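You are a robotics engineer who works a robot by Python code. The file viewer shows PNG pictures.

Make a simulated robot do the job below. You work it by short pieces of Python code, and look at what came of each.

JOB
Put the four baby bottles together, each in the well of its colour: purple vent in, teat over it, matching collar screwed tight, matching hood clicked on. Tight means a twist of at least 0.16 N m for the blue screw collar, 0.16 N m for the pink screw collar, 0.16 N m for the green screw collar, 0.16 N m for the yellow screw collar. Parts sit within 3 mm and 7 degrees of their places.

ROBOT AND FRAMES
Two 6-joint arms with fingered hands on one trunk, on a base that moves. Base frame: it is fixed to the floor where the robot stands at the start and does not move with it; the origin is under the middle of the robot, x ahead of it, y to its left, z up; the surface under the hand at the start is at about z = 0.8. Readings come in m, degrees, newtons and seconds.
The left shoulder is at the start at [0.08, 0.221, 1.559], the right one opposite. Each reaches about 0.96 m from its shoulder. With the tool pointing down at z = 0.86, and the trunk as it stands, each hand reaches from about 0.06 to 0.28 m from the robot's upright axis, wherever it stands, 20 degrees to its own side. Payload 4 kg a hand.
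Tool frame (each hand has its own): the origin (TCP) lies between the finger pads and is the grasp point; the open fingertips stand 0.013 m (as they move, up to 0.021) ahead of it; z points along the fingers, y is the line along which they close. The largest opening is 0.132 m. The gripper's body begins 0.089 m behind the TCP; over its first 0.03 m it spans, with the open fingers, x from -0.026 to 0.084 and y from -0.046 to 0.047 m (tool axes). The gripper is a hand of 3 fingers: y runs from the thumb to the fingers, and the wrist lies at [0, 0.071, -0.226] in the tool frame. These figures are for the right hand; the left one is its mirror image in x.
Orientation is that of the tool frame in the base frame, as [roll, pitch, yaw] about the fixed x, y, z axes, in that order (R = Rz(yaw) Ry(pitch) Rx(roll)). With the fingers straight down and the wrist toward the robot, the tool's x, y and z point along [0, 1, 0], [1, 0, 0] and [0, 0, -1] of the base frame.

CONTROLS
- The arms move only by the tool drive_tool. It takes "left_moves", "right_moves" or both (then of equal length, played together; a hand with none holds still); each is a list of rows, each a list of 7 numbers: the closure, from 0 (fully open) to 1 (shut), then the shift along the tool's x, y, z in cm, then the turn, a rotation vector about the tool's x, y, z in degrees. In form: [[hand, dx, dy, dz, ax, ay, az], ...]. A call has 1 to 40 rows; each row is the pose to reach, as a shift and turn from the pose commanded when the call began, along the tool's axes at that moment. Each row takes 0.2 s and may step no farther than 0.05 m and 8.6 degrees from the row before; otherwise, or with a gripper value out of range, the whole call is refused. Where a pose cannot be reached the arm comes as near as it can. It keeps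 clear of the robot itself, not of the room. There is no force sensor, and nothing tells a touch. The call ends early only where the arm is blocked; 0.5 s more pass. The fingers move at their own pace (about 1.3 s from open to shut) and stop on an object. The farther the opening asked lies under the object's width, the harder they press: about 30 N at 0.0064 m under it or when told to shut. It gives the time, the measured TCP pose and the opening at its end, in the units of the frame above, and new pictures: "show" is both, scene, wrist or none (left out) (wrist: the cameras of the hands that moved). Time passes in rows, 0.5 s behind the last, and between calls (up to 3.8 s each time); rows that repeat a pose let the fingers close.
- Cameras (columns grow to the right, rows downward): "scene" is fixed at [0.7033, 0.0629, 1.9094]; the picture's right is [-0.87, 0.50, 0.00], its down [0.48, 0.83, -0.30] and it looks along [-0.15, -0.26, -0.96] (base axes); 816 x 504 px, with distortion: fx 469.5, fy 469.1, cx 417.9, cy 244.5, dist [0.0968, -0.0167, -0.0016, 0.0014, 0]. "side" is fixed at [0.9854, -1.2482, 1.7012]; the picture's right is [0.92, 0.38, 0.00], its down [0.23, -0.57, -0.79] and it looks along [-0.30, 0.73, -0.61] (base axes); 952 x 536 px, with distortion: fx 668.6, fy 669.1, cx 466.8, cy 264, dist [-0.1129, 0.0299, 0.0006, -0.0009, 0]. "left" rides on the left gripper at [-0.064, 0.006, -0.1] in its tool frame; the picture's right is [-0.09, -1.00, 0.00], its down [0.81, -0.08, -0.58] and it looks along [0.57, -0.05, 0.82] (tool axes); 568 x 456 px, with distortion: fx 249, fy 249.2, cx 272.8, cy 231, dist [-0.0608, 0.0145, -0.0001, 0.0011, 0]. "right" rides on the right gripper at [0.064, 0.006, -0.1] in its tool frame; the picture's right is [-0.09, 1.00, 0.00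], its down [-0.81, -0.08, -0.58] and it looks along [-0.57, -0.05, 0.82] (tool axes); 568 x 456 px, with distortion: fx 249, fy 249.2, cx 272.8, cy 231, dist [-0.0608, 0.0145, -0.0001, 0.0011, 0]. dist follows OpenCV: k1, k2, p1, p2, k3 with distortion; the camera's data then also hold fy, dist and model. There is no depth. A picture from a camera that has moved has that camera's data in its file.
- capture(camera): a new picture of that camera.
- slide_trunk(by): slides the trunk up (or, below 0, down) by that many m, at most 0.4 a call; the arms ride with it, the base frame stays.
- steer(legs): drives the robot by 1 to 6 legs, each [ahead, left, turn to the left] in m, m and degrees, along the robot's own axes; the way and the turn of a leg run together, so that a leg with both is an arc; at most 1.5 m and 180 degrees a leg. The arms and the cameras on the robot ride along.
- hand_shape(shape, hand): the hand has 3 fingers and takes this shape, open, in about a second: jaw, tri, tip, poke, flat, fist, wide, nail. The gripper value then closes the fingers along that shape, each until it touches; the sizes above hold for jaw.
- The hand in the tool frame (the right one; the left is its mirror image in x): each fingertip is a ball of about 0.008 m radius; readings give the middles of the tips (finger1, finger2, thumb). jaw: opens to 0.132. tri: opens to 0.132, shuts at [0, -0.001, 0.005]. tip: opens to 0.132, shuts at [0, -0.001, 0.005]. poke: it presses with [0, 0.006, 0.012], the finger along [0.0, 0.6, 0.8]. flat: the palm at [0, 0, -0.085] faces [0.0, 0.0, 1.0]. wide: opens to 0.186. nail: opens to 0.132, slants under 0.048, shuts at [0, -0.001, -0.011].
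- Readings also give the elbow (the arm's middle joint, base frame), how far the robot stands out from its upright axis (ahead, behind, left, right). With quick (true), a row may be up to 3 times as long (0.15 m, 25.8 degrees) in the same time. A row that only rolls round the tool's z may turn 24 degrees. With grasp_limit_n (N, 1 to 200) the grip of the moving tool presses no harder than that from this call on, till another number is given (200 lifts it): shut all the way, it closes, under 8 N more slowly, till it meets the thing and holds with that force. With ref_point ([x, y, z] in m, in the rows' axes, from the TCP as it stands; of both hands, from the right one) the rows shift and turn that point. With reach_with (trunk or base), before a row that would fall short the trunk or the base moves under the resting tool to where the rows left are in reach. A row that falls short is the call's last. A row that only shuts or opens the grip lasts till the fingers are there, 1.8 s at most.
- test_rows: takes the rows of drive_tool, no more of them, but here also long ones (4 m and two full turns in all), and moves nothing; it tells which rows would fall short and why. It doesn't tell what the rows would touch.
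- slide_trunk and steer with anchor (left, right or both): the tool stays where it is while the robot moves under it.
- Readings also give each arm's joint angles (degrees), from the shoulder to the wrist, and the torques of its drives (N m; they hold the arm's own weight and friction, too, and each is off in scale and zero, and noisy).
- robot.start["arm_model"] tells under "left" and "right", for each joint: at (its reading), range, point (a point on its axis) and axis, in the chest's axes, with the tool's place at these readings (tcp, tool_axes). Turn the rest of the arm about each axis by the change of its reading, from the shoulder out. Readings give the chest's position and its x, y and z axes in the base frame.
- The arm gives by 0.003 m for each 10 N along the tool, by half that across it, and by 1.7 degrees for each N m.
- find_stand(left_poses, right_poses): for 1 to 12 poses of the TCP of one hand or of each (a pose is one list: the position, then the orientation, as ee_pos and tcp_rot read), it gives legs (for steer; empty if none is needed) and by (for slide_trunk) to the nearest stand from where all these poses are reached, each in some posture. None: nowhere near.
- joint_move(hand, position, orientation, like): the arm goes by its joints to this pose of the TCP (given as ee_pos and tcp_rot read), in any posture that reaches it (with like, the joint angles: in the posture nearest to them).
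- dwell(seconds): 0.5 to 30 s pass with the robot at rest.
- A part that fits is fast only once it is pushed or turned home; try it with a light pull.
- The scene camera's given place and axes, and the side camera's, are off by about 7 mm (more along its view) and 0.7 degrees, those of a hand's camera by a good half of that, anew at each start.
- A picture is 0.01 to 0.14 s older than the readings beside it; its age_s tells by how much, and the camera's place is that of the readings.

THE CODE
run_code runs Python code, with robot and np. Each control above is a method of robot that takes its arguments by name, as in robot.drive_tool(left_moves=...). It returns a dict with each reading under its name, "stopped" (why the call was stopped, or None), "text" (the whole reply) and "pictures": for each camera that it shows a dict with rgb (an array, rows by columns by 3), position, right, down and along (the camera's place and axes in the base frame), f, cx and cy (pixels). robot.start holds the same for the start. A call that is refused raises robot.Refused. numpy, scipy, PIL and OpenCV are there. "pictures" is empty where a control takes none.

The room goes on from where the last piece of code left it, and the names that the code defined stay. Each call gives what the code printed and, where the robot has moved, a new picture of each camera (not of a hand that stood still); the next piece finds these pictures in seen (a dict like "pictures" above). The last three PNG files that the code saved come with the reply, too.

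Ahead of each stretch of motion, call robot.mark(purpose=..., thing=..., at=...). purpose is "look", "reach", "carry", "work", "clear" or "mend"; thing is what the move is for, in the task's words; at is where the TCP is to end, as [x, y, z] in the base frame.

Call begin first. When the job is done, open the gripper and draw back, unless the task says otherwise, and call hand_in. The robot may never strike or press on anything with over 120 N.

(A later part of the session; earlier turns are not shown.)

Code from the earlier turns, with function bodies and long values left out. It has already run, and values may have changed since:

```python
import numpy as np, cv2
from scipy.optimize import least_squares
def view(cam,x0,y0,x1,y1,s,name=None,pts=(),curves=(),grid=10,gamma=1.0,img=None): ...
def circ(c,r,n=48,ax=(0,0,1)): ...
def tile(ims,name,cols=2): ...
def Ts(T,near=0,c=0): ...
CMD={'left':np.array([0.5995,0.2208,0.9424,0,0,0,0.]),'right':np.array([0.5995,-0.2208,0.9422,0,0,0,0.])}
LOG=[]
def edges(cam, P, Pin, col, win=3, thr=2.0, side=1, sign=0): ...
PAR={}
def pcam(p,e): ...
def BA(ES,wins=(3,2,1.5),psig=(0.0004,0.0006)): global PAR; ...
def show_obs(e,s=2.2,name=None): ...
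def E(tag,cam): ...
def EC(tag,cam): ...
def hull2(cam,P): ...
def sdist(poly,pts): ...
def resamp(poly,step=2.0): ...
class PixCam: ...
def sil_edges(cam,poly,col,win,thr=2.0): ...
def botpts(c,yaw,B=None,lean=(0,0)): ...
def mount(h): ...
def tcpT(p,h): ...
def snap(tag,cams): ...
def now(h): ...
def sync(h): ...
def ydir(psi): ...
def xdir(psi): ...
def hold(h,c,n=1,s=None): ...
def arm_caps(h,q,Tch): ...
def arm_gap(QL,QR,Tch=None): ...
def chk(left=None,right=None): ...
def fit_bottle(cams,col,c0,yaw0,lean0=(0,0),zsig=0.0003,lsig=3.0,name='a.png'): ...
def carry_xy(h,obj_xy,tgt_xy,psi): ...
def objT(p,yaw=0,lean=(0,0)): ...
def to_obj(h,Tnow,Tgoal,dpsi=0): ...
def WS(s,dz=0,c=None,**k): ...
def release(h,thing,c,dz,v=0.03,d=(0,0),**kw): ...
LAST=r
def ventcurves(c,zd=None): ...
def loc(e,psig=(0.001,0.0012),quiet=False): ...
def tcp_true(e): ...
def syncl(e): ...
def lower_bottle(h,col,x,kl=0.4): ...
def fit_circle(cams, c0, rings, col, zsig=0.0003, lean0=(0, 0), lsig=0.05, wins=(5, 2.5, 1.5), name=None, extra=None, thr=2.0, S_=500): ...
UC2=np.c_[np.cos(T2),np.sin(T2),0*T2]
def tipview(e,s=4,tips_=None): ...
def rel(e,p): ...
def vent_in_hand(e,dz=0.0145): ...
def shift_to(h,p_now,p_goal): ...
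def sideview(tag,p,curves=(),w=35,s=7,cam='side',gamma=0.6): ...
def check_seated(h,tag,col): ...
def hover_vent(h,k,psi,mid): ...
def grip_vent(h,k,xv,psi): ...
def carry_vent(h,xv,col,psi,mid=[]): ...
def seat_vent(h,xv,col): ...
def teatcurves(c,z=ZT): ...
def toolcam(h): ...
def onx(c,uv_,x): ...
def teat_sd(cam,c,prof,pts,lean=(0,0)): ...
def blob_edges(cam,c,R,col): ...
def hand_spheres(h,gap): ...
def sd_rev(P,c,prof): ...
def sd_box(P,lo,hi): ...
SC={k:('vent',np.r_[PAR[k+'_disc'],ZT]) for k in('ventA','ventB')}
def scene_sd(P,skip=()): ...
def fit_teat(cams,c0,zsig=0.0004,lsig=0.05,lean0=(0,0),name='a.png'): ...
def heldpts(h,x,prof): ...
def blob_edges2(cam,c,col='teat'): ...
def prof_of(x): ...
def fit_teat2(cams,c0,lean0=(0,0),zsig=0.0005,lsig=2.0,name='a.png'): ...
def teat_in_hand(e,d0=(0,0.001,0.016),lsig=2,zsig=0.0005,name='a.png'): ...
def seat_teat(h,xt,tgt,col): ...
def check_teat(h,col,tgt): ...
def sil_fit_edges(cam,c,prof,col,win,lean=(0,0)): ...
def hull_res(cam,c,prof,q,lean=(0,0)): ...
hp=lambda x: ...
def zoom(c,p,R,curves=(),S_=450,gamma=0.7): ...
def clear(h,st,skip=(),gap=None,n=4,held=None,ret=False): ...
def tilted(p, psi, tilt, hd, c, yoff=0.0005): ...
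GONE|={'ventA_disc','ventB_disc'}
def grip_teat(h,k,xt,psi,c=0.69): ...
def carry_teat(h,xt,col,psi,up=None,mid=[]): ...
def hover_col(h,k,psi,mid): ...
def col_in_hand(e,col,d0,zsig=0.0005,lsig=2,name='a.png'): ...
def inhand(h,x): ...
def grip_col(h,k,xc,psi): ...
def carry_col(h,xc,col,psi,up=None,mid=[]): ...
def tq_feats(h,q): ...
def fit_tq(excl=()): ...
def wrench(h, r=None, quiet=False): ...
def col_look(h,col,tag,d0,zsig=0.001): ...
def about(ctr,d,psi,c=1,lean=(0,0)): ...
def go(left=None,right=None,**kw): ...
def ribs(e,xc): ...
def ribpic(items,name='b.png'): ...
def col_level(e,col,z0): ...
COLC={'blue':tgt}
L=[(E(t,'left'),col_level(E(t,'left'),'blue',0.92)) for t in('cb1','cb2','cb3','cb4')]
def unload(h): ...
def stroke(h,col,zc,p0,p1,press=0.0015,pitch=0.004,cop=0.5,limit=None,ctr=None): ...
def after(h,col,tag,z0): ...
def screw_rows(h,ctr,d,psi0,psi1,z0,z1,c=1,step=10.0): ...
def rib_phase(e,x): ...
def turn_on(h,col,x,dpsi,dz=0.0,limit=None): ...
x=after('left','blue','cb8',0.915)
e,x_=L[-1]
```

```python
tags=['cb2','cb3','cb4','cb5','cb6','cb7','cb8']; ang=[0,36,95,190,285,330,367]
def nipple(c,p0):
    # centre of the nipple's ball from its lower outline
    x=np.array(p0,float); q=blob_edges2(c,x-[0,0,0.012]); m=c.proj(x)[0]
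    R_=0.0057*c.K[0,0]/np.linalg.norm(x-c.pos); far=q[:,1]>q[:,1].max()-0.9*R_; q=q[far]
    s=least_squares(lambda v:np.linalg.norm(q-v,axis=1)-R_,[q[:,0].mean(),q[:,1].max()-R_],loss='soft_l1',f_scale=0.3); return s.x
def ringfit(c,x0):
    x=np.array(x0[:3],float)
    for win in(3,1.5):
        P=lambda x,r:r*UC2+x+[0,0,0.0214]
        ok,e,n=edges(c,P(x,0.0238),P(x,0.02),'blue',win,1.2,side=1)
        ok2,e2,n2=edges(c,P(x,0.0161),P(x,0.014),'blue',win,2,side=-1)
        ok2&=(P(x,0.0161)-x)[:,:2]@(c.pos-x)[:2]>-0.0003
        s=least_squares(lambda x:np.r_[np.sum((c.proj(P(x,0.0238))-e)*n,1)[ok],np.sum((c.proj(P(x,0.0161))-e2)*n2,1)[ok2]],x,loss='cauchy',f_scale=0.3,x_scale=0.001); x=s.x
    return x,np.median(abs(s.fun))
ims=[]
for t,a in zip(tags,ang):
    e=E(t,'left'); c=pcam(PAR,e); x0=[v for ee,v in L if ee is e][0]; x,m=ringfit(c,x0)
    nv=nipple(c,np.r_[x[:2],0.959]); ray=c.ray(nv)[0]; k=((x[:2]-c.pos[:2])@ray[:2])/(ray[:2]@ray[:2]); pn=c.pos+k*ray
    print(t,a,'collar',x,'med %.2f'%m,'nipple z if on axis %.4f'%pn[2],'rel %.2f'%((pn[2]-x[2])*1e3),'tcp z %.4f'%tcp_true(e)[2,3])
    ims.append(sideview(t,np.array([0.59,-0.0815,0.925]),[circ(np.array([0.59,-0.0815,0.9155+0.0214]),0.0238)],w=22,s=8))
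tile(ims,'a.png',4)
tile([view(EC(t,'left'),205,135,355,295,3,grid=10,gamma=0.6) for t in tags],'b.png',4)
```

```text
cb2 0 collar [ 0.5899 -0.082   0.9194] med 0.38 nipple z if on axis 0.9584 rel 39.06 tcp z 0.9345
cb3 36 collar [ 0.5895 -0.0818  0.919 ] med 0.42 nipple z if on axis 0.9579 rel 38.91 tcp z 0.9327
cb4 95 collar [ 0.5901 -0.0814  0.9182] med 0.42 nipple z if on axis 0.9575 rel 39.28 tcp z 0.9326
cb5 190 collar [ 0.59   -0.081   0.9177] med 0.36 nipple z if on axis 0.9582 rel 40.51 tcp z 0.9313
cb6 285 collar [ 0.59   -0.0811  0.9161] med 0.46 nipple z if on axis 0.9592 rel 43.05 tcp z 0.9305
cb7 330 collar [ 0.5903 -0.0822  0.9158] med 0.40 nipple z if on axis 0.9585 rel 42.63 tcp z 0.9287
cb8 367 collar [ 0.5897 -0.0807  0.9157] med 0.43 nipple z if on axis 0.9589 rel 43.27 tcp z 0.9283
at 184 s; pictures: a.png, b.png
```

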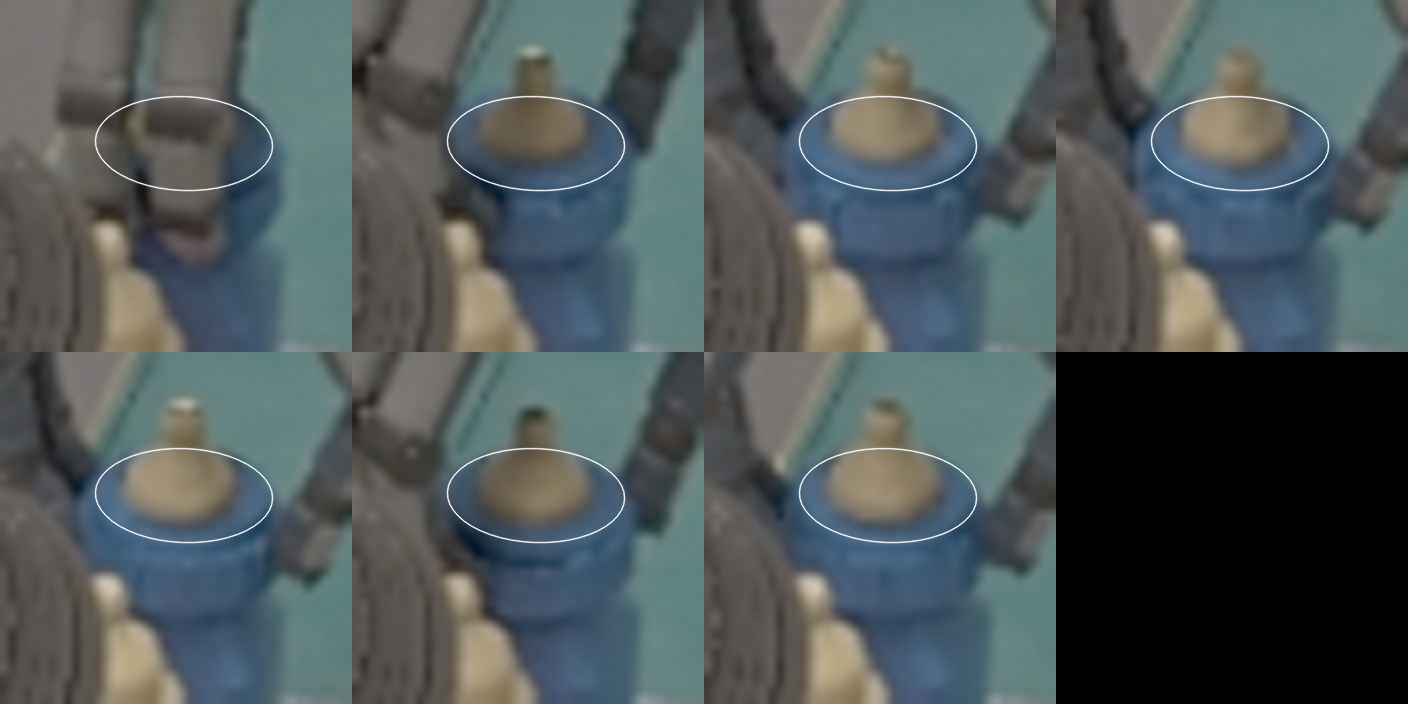

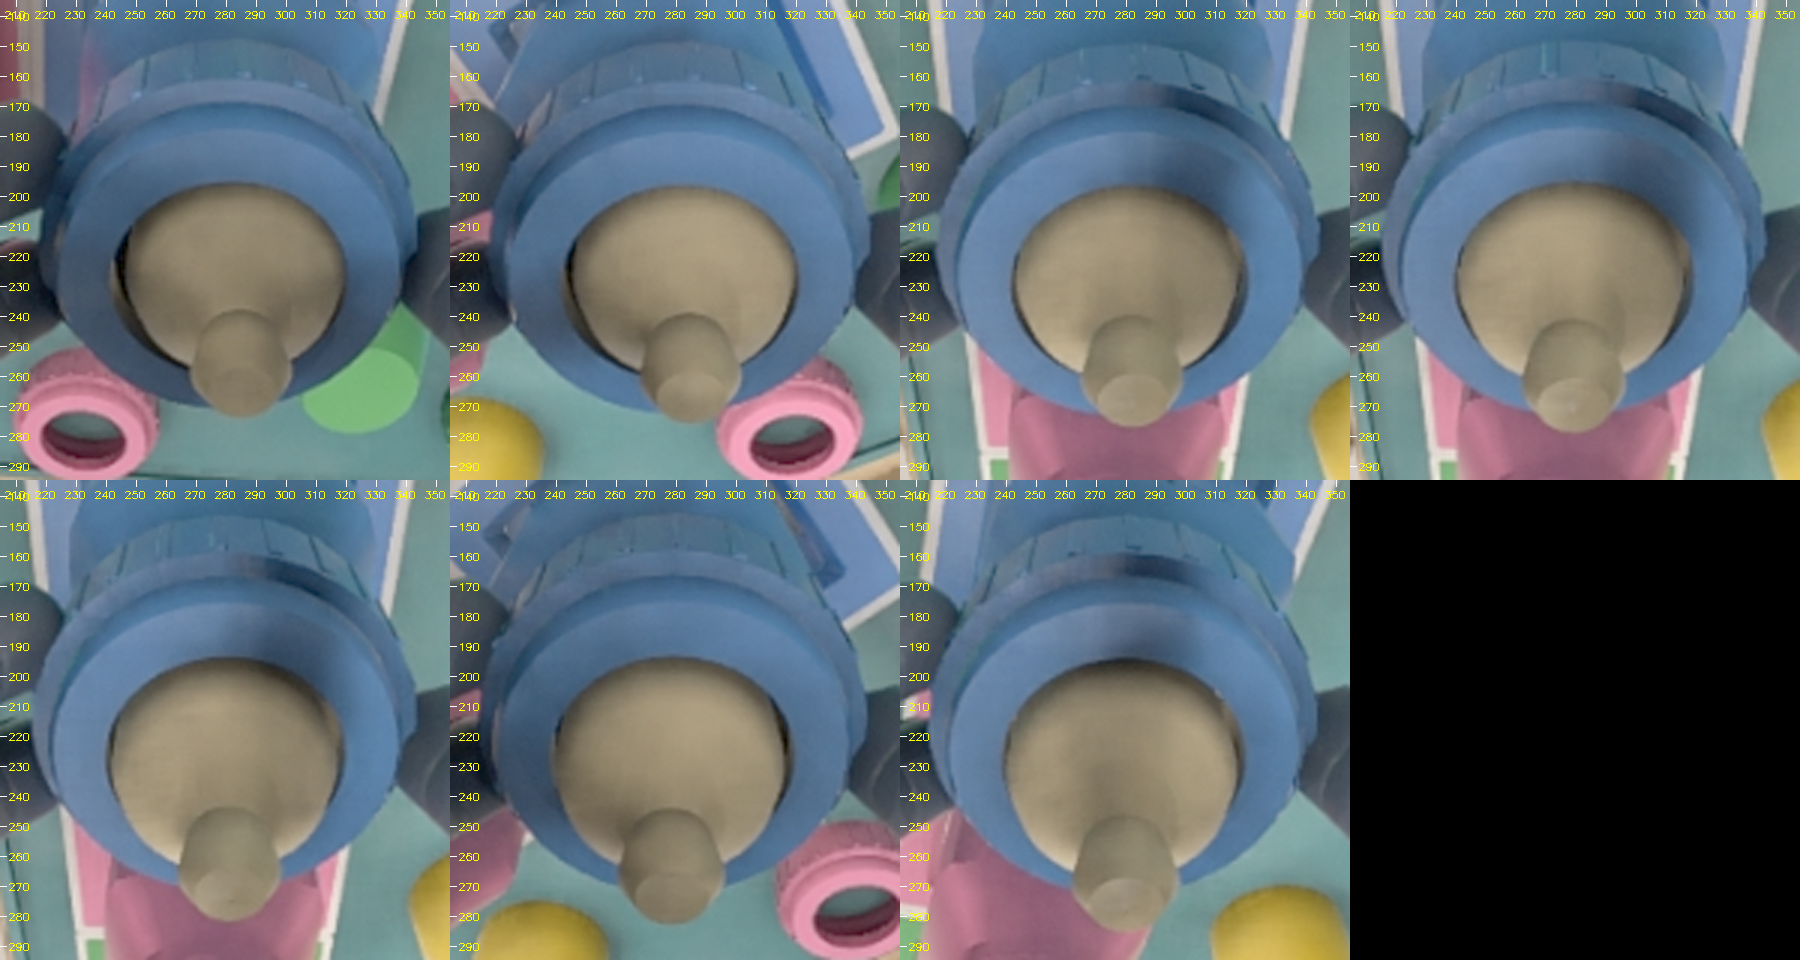

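```python
def ringfit(c,x0,col='blue'):
    x=np.array(x0[:3],float); P=lambda x,r:r*UC2+x+[0,0,0.0214]
    for win in(3,1.5):
        ok,e,n=edges(c,P(x,0.0238),P(x,0.02),col,win,1.2,side=1)
        ok2,e2,n2=edges(c,P(x,0.0161),P(x,0.014),col,win,2,side=-1); ok2&=(P(x,0.0161)-x)[:,:2]@(c.pos-x)[:2]>-0.0003
        s=least_squares(lambda x:np.r_[np.sum((c.proj(P(x,0.0238))-e)*n,1)[ok],np.sum((c.proj(P(x,0.0161))-e2)*n2,1)[ok2]],x,loss='cauchy',f_scale=0.3,x_scale=0.001); x=s.x
    return x
RIB={'blue':2.89}
def after(h,col,tag,z0,turned=None):
    o=snap(tag,[h,'side','scene']); c=loc(o[h],quiet=True); syncl(o[h]); x=ringfit(c,np.r_[COLC[col],z0],col); ph=rib_phase(o[h],x)
    print('collar',x,'in tool',rel(o[h],x),'rib %.1f (%.2f)'%ph,'' if turned is None or col not in RIB else 'slip mod 15: %.1f'%((ph[0]-RIB[col]+turned+7.5)%15-7.5)); RIB[col]=ph[0]; wrench(h); L.append((o[h],x))
    tile([zoom(c,x[:3]+[0,0,0.005],0.04,[circ(x+[0,0,0.0214],0.0238),circ(x+[0,0,0.0214],0.0161)],S_=500,gamma=0.6),sideview(tag,x,w=25,s=10)],'a.png',2); return x
unload('left')
r=stroke('left','blue',0.9155,-83,-165,press=0.001)
x=after('left','blue','cb9',0.9148,82)
```

```text
clear left [('bluebot', 11.8, 'tip', 5.0), ('ventD', 12.0, 'tip', 0.0), ('teat_pink', 13.8, 'tip', 4.0)]
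left t 189.4 meas [ 0.5903 -0.081   0.9277] psi -165.1 err mm [-0.2  0.4 -0.2] deg [-0.1  0.   0. ] gap 0.0486 q [-21.2, -19.8, 0.0, 109.5, -22.8, -55.9, -142.7] tq [1.12, 2.37, 0.76, 6.63, -0.51, 0.17, -0.34]
syncl left [ 0.2  0.8 -0.6] [-0.07 -0.06  0.08]
collar [ 0.59   -0.0814  0.9155] in tool [ 0.57  0.81 11.86] rib 12.0 (0.30) slip mod 15: 1.1
wrench left F [-0.5  1.5 -0.6] Mz -0.168 (se Fz 1.5 Mz 0.087) dtq [ 0.49 -0.99 -0.46 -0.24 -0.22 -0.27]
at 189 s; pictures: scene, side, a.png
```

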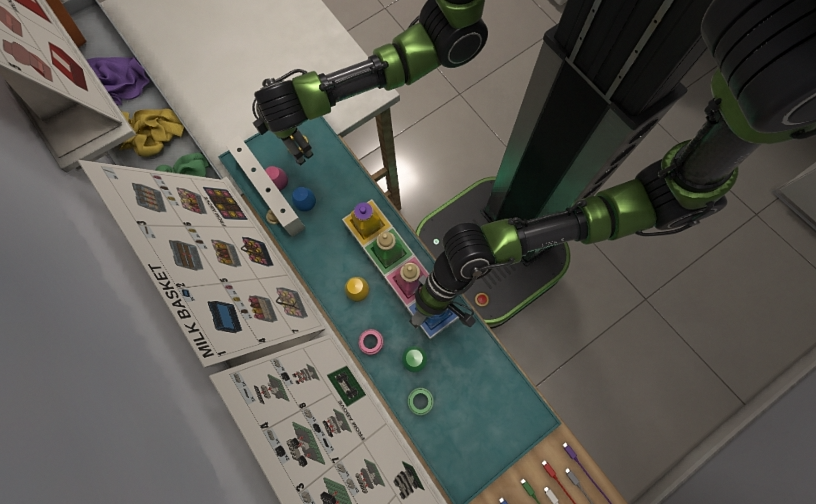

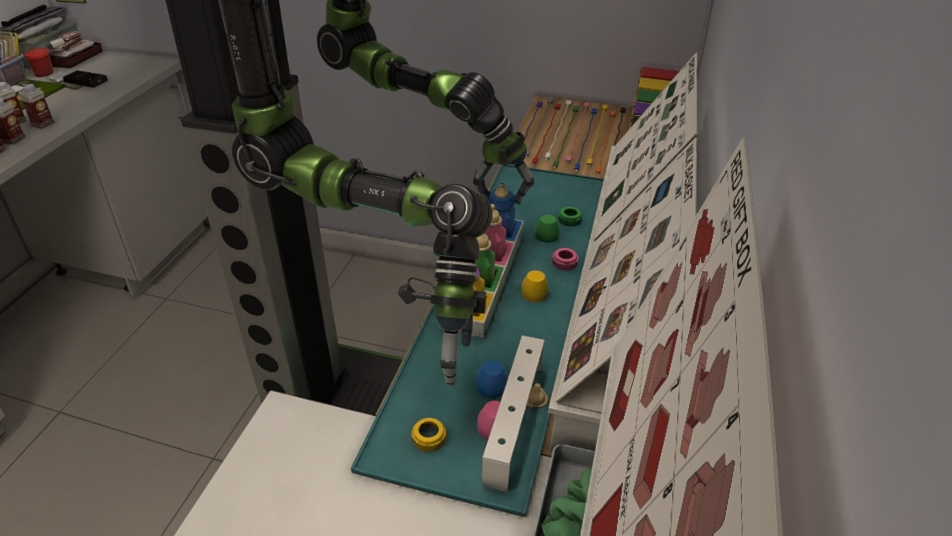

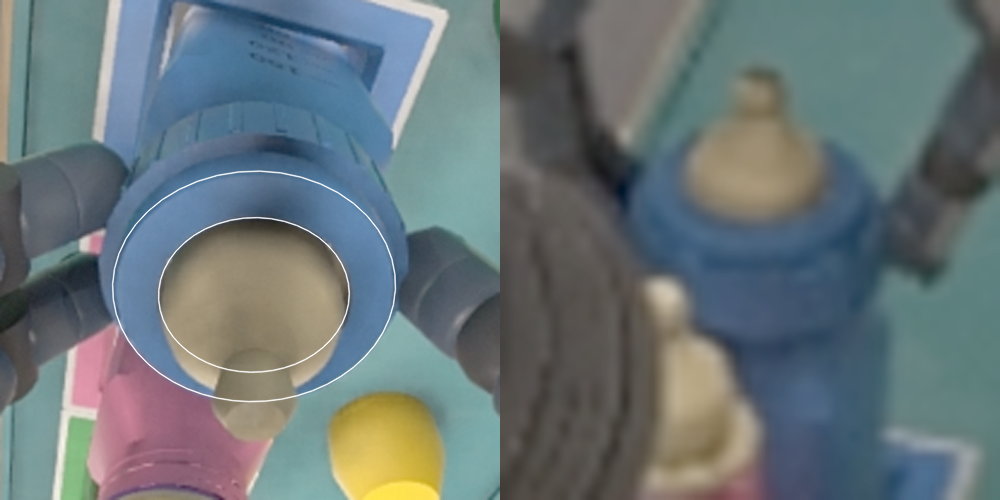

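```python
def relnip(e,x):
    c=pcam(PAR,e); nv=nipple(c,np.r_[x[:2],0.959]); ray=c.ray(nv)[0]; k=((x[:2]-c.pos[:2])@ray[:2])/(ray[:2]@ray[:2]); pn=c.pos+k*ray; return pn[2],(pn[2]-x[2])*1e3
print(relnip(*L[-1]))
a,b=E('cb8','left'),E('cb9','left')
tile([view(pcam(PAR,e),195,70,365,300,4,grid=10,gamma=0.6) for e in(a,b)],'a.png',2)
tile([sideview(t,np.array([0.59,-0.0815,0.925]),w=22,s=12) for t in('cb6','cb8','cb9')],'b.png',3)
for r,_ in LOG[-10:]: print(r['time'],r['left_joint torques'])
```

```text
(np.float64(0.9599803288956176), np.float64(44.52292746668862))
157.0 [0.78, 6.26, 1.63, 6.07, -0.56, 0.02, -0.02]
159.0 [0.87, 7.27, 1.01, 5.99, -0.3, -0.23, 0.03]
159.9 [-0.27, 5.69, 1.57, 5.75, -0.29, -0.35, -0.01]
161.7 [0.51, 1.29, 0.99, 4.2, -0.04, -0.13, -0.24]
163.5 [-0.27, -0.29, 1.01, 5.38, -0.61, 0.11, -0.4]
170.0 [1.46, 1.26, 1.24, 6.01, -0.36, 0.03, -0.35]
176.5 [1.26, 1.47, 1.03, 6.1, -0.26, 0.27, -0.26]
181.9 [0.3, 3.32, 1.86, 5.84, -0.61, -0.36, -0.42]
183.5 [0.86, 0.64, 1.21, 6.21, -0.95, -0.04, -0.42]
189.4 [1.12, 2.37, 0.76, 6.63, -0.51, 0.17, -0.34]
at 189 s; pictures: a.png, b.png
```

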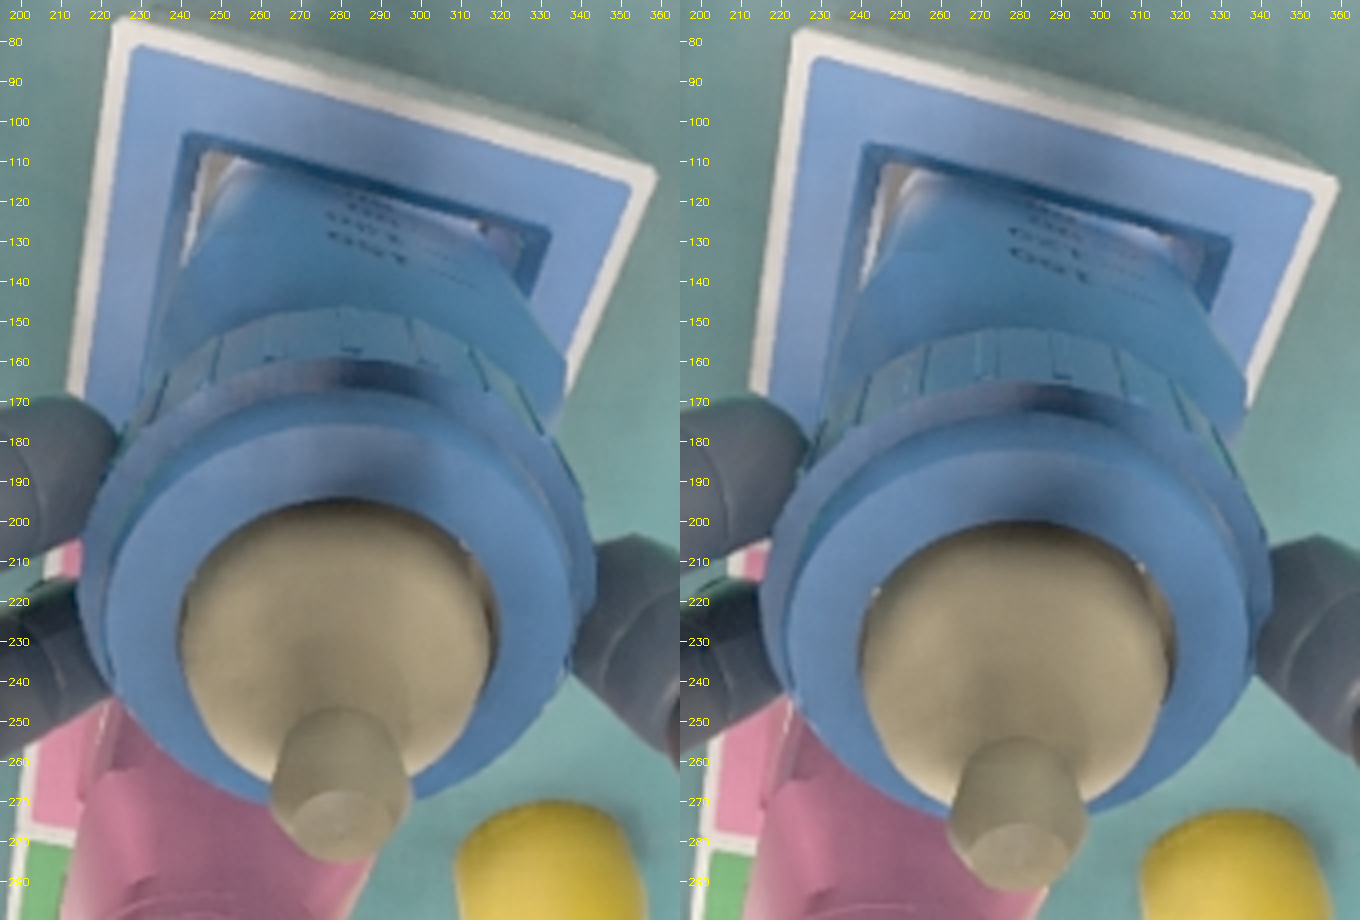

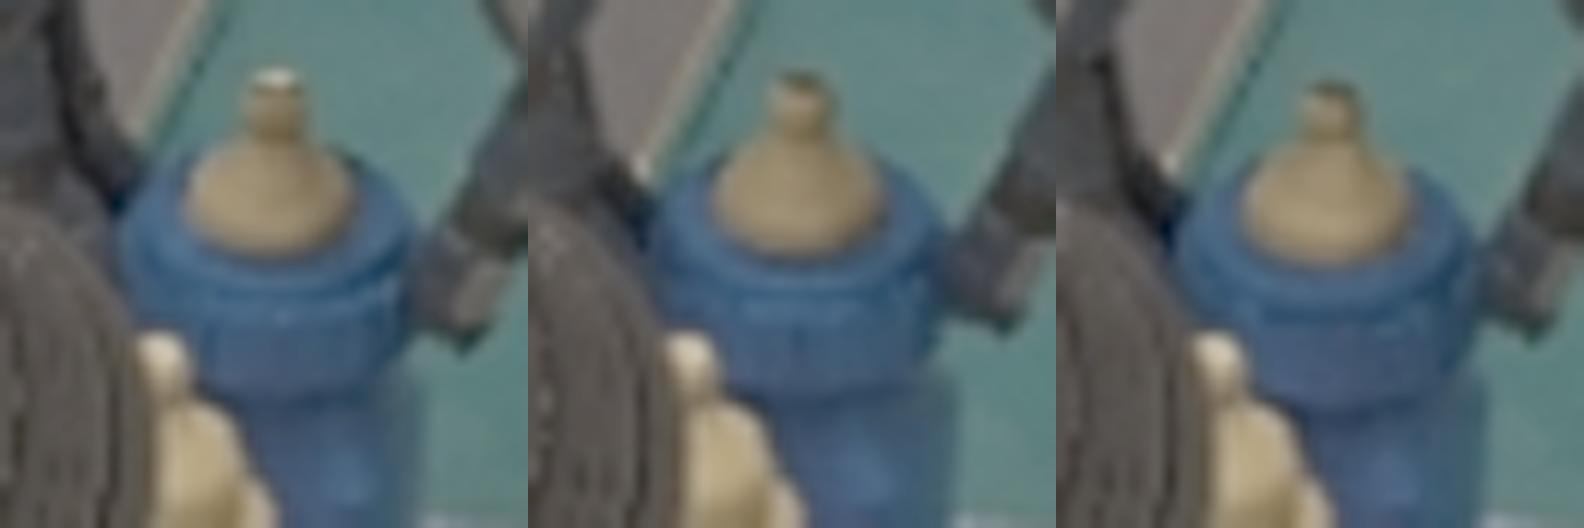

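```python
unload('left')
r=stroke('left','blue',0.9150,-83,-165,press=0.0008,pitch=0.003)
x=after('left','blue','cb10',0.9142,82); print(relnip(*L[-1])); ribpic(L[-3:])
```

```text
clear left [('bluebot', 11.8, 'tip', 5.0), ('ventD', 12.0, 'tip', 0.0), ('teat_pink', 13.5, 'tip', 4.0)]
left t 195.3 meas [ 0.5919 -0.0802  0.9294] psi -165.2 err mm [1.4 1.2 1.6] deg [-0.2   0.12 -0.07] gap 0.0486 q [-21.6, -19.8, 0.0, 109.6, -23.2, -56.1, -142.4] tq [0.84, 3.09, 1.14, 7.15, -0.83, 0.3, -0.42]
syncl left [ 0.2  0.1 -0.1] [-0.01  0.16 -0.06]
collar [ 0.5897 -0.0815  0.9142] in tool [ 0.07  1.   13.5 ] rib 7.5 (0.16) slip mod 15: 2.6
wrench left F [0.2 2.3 0.7] Mz -0.188 (se Fz 1.5 Mz 0.087) dtq [ 0.21 -0.27  0.07 -0.56 -0.09 -0.35]
(np.float64(0.9595750604486254), np.float64(45.35119743479565))
at 195 s; pictures: scene, side, a.png, b.png
```

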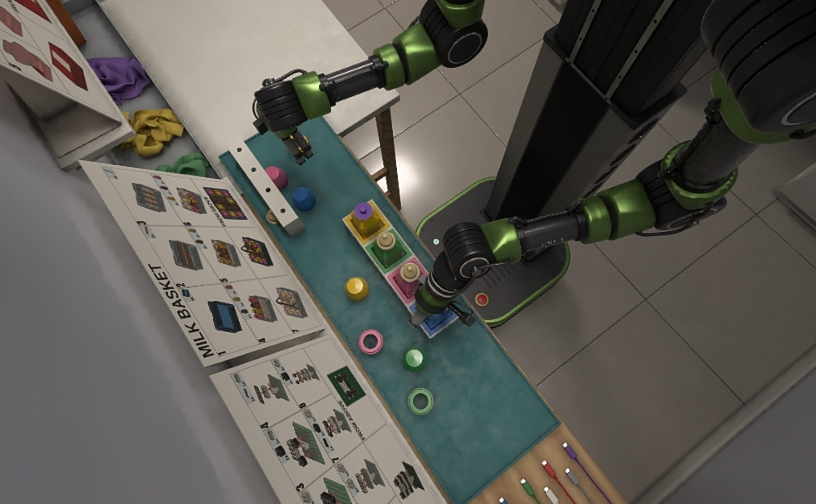

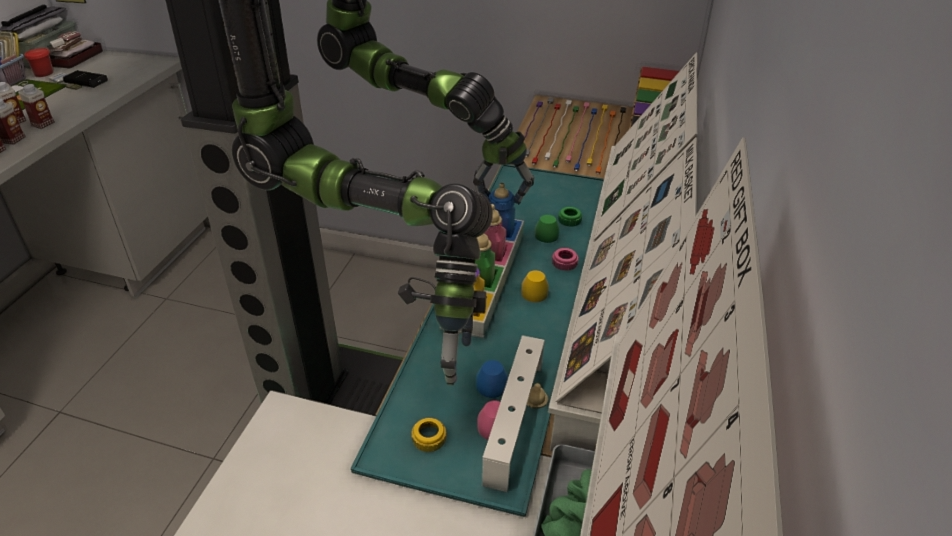

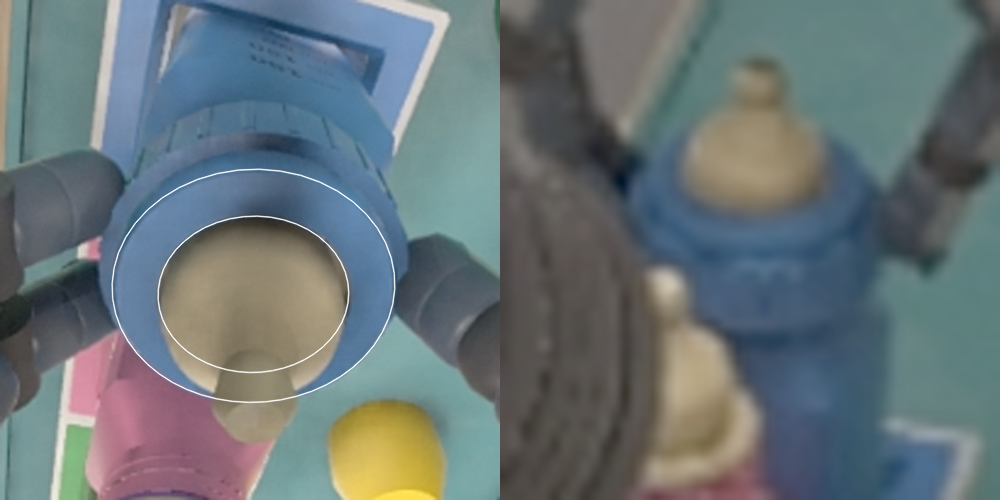

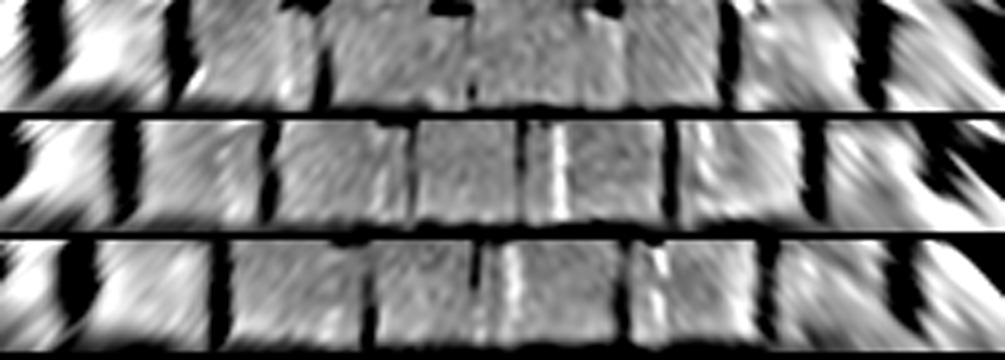

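```python
unload('left')
r=stroke('left','blue',0.9140,-83,-165,press=0.0008,pitch=0.003)
x=after('left','blue','cb11',0.9135,82); print(relnip(*L[-1])); ribpic(L[-3:])
```

```text
clear left [('bluebot', 11.8, 'tip', 5.0), ('ventD', 12.0, 'tip', 0.0), ('teat_pink', 13.0, 'tip', 4.0)]
left t 201.4 meas [ 0.5911 -0.0792  0.9277] psi -164.9 err mm [0.6 2.2 0.9] deg [0.1  0.26 0.17] gap 0.0481 q [-21.7, -19.8, 0.0, 109.4, -23.6, -56.3, -142.0] tq [-0.81, 4.1, 1.46, 8.12, 0.33, 0.94, -0.02]
syncl left [-0.5  1.3 -0.5] [0.32 0.28 0.08]
collar [ 0.5899 -0.0814  0.9139] in tool [ 1.37  0.41 12.38] rib 2.1 (0.11) slip mod 15: 1.5
wrench left F [-0.  -3.1  1.5] Mz -0.325 (se Fz 1.5 Mz 0.086) dtq [-1.44  0.58  1.01  0.59  0.56  0.04]
(np.float64(0.9621434891351865), np.float64(48.23121669303143))
at 201 s; pictures: scene, side, a.png, b.png
```

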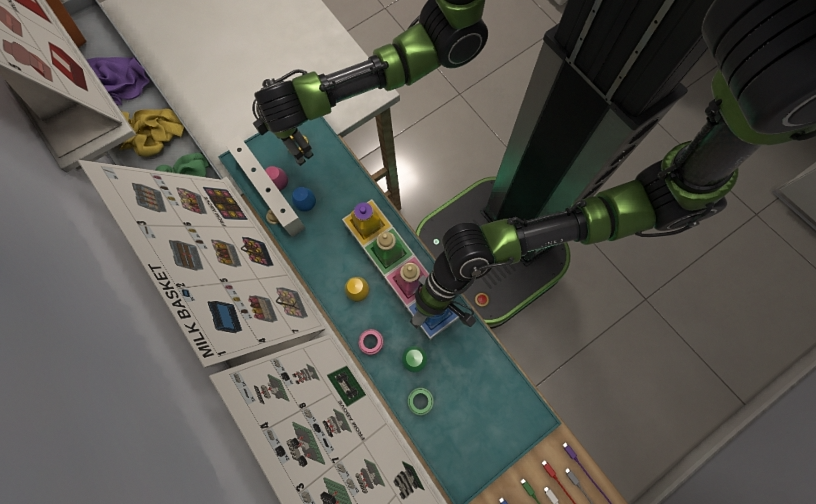

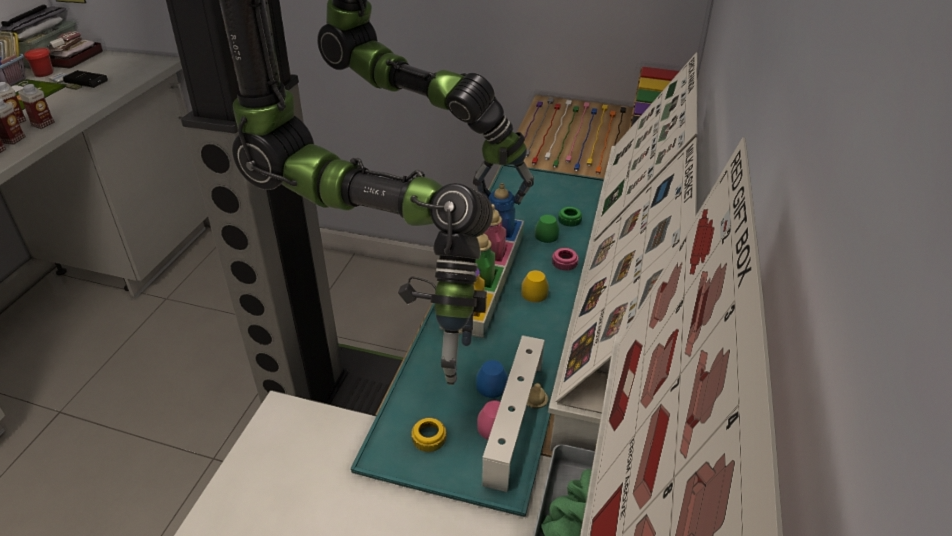

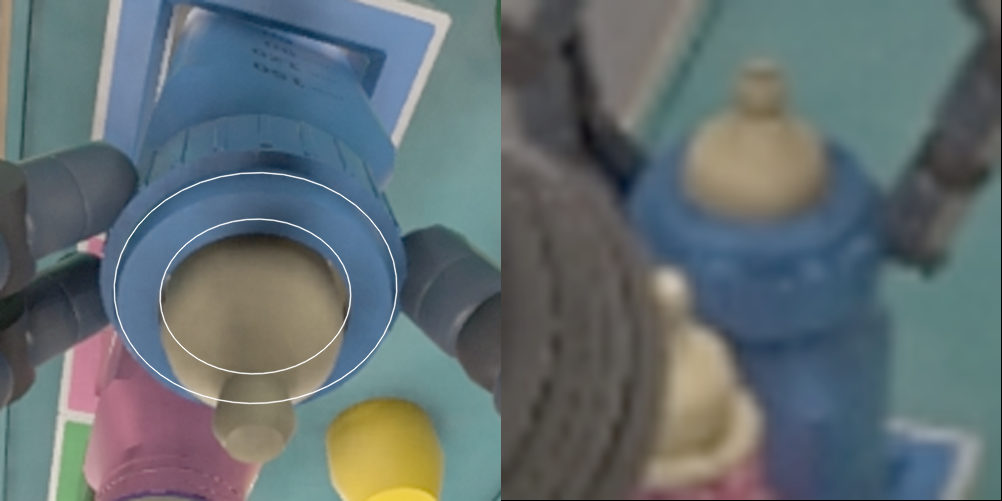

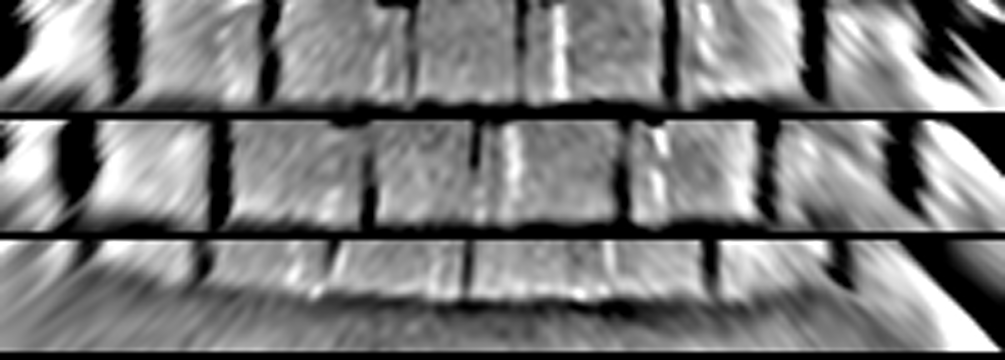

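```python
o=snap('cb12',['left','side','scene'])
from PIL import Image
Image.fromarray(o['left']['p']['rgb']).resize((1136,912),Image.LANCZOS).save('a.png')
Image.fromarray(o['side']['p']['rgb']).save('b.png')
Image.fromarray(o['scene']['p']['rgb']).save('c.png')
print(LAST['text'] if 'text' in LAST else LAST)
print(CMD); print(GONE); print(SC.keys() if hasattr(SC,'keys') else SC)
```

```text
time: 201.4
left_ee_pos: [0.5911, -0.0792, 0.9277]
left_tcp_rot: [179.9, 0.3, -74.9]
left_finger_gap: 0.0481
left_shape: jaw
left_fingertips: [[-0.0122, 0.03, 0.0056], [0.0117, 0.0336, 0.0049], [-0.0001, -0.0316, 0.0046]]
left_joint angles: [-21.7, -19.8, 0.0, 109.4, -23.6, -56.3, -142.0]
left_joint torques: [-0.81, 4.1, 1.46, 8.12, 0.33, 0.94, -0.02]
left_elbow: [0.1931, -0.0057, 1.1954]
right_ee_pos: [0.6872, -0.5648, 0.9368]
right_tcp_rot: [179.8, 0.0, -166.0]
right_finger_gap: 0.0656
right_shape: tip
right_fingertips: [[0.0114, 0.0409, 0.0047], [-0.0119, 0.0409, 0.0049], [0.0001, -0.0419, 0.0042]]
right_joint angles: [10.3, -5.7, 0.0, 99.1, -38.0, -81.1, -106.4]
right_joint torques: [0.34, 9.46, 1.74, 5.65, -0.57, 0.03, -0.03]
right_elbow: [0.3276, -0.471, 1.182]
left joints allow a turn about the tool's z of: [20.0, -90.0]
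trunk travel left (down, up): [-0.812, 0.028]
robot x, y, heading: [0.2228, -0.2601, 5.8]
stands out: [0.472, 0.29, 0.319, 0.426]
chest position: [0.226, -0.2592, 1.5595]
chest axes: [[0.9945, 0.1048, -0.0012], [-0.1048, 0.9945, 0.0], [0.0012, 0.0002, 1.0]]
{'left': array([   0.59  ,   -0.08  ,    0.9263, -164.6825,    0.2779,    0.0835,    1.    ]), 'right': array([  0.69 ,  -0.565,   0.94 , 104.   ,   0.   ,   0.   ,   0.5  ])}
{'ventC_disc', 'bcol', 'ventB_disc', 'ventD_disc', 'ventA_disc', 'pbot', 'ybot', 'bbot', 'gbot'}
dict_keys(['teatB', 'gcol', 'pcol', 'ycol', 'ghood', 'bhood', 'phood', 'yhood', 'bluebot', 'pinkbot', 'greenbot', 'yellowbot', 'ventD', 'ventC', 'ventB', 'ventA', 'teat_green', 'teat_pink', 'teat_blue'])
at 201 s; pictures: a.png, b.png, c.png
```

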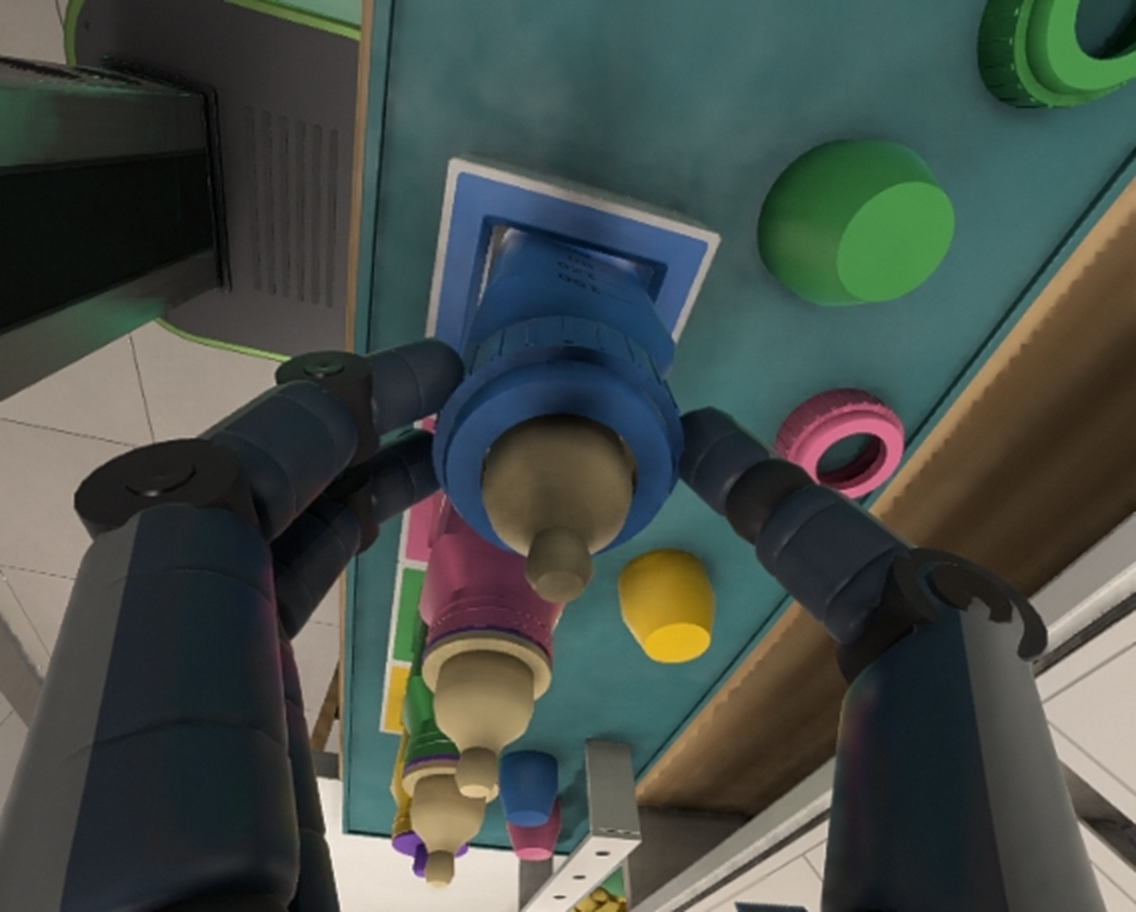

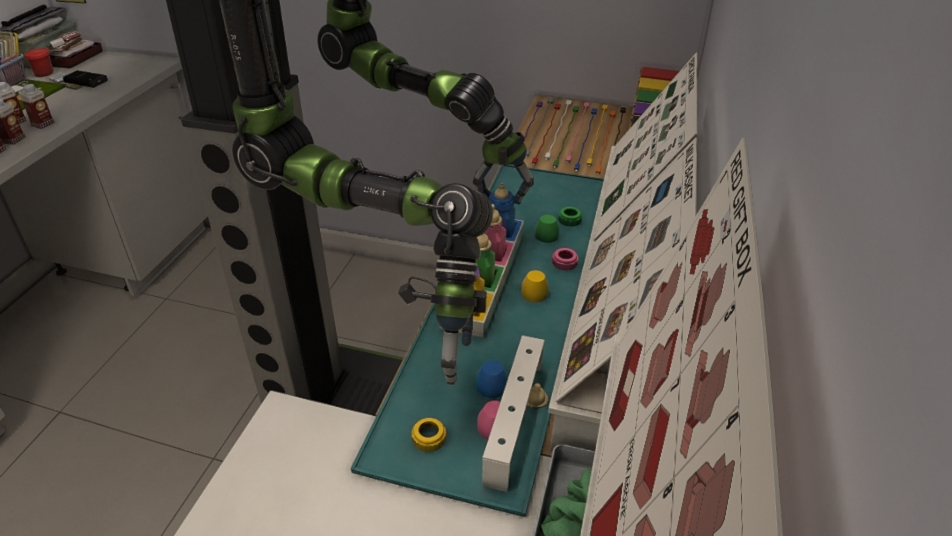

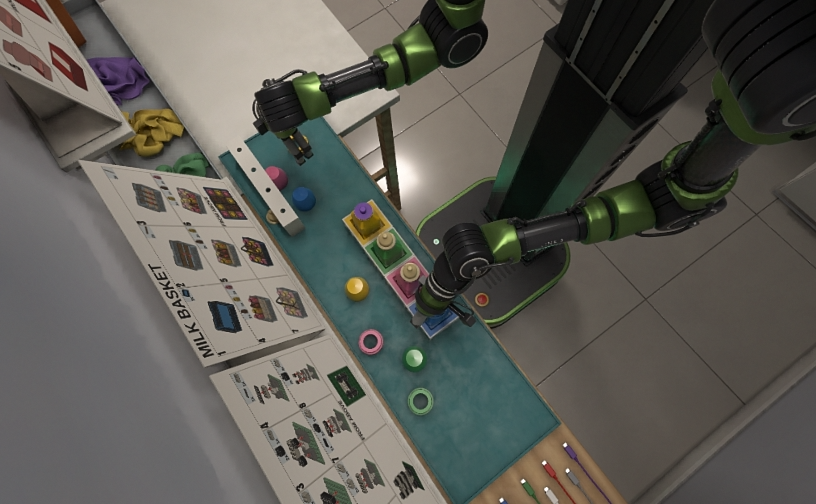

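```python
def ringfit(c,x0,col='blue',wins=(6,3,1.5)):
    x=np.array(x0[:3],float); P=lambda x,r:r*UC2+x+[0,0,0.0214]
    for win in wins:
        ok,e,n=edges(c,P(x,0.0238),P(x,0.02),col,win,1.2,side=1)
        ok2,e2,n2=edges(c,P(x,0.0161),P(x,0.014),col,win,2,side=-1); ok2&=(P(x,0.0161)-x)[:,:2]@(c.pos-x)[:2]>-0.0003
        s=least_squares(lambda x:np.r_[np.sum((c.proj(P(x,0.0238))-e)*n,1)[ok],np.sum((c.proj(P(x,0.0161))-e2)*n2,1)[ok2]],x,loss='cauchy',f_scale=0.3,x_scale=0.001); x=s.x
    return x
ims=[]
for tag in ['cb8','cb9','cb10','cb11','cb12']:
    try: e=E(tag,'left')
    except Exception as ex: print(tag,ex); continue
    c=loc(e,quiet=True)
    x=ringfit(c,np.r_[COLC['blue']+[0,0.0005],0.9145]); print(tag,x,rel(e,x),rib_phase(e,x),relnip(e,x), Ts(tcp_true(e),-120)); wrench('left',e['r'])
    ims.append(zoom(c,x[:3]+[0,0,0.005],0.045,[circ(x+[0,0,0.0214],0.0238),circ(x+[0,0,0.0214],0.0161)],S_=520,gamma=0.6))
tile(ims,'a.png',3)
```

```text
cb8 [ 0.5897 -0.0806  0.9158] [-1.33  0.66 12.5 ] (np.float64(3.1941901483267117), np.float64(0.33564461633649445)) (np.float64(0.9590261326215995), np.float64(43.241574354544234)) [   0.5905   -0.0817    0.9283 -164.8691   -0.1406   -0.5306    0.    ]
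wrench left F [-0.3  3.3 -1.3] Mz -0.067 (se Fz 1.5 Mz 0.087) dtq [ 0.23 -2.33 -0.81 -0.68 -0.42 -0.34]
cb9 [ 0.59   -0.0812  0.9156] [ 0.43  0.75 11.71] (np.float64(12.193521836222075), np.float64(0.2710500705592948)) (np.float64(0.9600950001356541), np.float64(44.48569782124523)) [   0.5907   -0.0806    0.9273 -165.0732   -0.0627    0.081     0.    ]
wrench left F [-0.5  1.5 -0.6] Mz -0.168 (se Fz 1.5 Mz 0.087) dtq [ 0.49 -0.99 -0.46 -0.24 -0.22 -0.27]
cb10 [ 0.5897 -0.0815  0.9142] [ 0.07  0.99 13.51] (np.float64(7.570790203931935), np.float64(0.1607161258208093)) (np.float64(0.9595710084659165), np.float64(45.359444346127376)) [   0.5907   -0.0812    0.9277 -165.0124    0.1578   -0.059     0.    ]
wrench left F [0.2 2.3 0.7] Mz -0.188 (se Fz 1.5 Mz 0.087) dtq [ 0.21 -0.27  0.07 -0.56 -0.09 -0.35]
cb11 [ 0.5895 -0.0814  0.9157] [ 1.23  0.78 10.55] (np.float64(1.613960121527498), np.float64(0.06615647595746119)) (np.float64(0.9622893168825696), np.float64(46.54867268598672)) [   0.59     -0.08      0.9263 -164.6825    0.2779    0.0835    0.    ]
wrench left F [-0.  -3.1  1.5] Mz -0.325 (se Fz 1.5 Mz 0.086) dtq [-1.44  0.58  1.01  0.59  0.56  0.04]
cb12 [ 0.591  -0.0841  0.913 ] [ 4.26  0.11 13.22] (np.float64(2.3657453915441096), np.float64(0.4941380289798972)) (np.float64(0.9596445997197584), np.float64(46.63779831003767)) [   0.59     -0.08      0.9262 -164.6932    0.2708    0.0844    0.    ]
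wrench left F [-0.  -3.1  1.5] Mz -0.325 (se Fz 1.5 Mz 0.086) dtq [-1.44  0.58  1.01  0.59  0.56  0.04]
at 201 s; pictures: a.png
```

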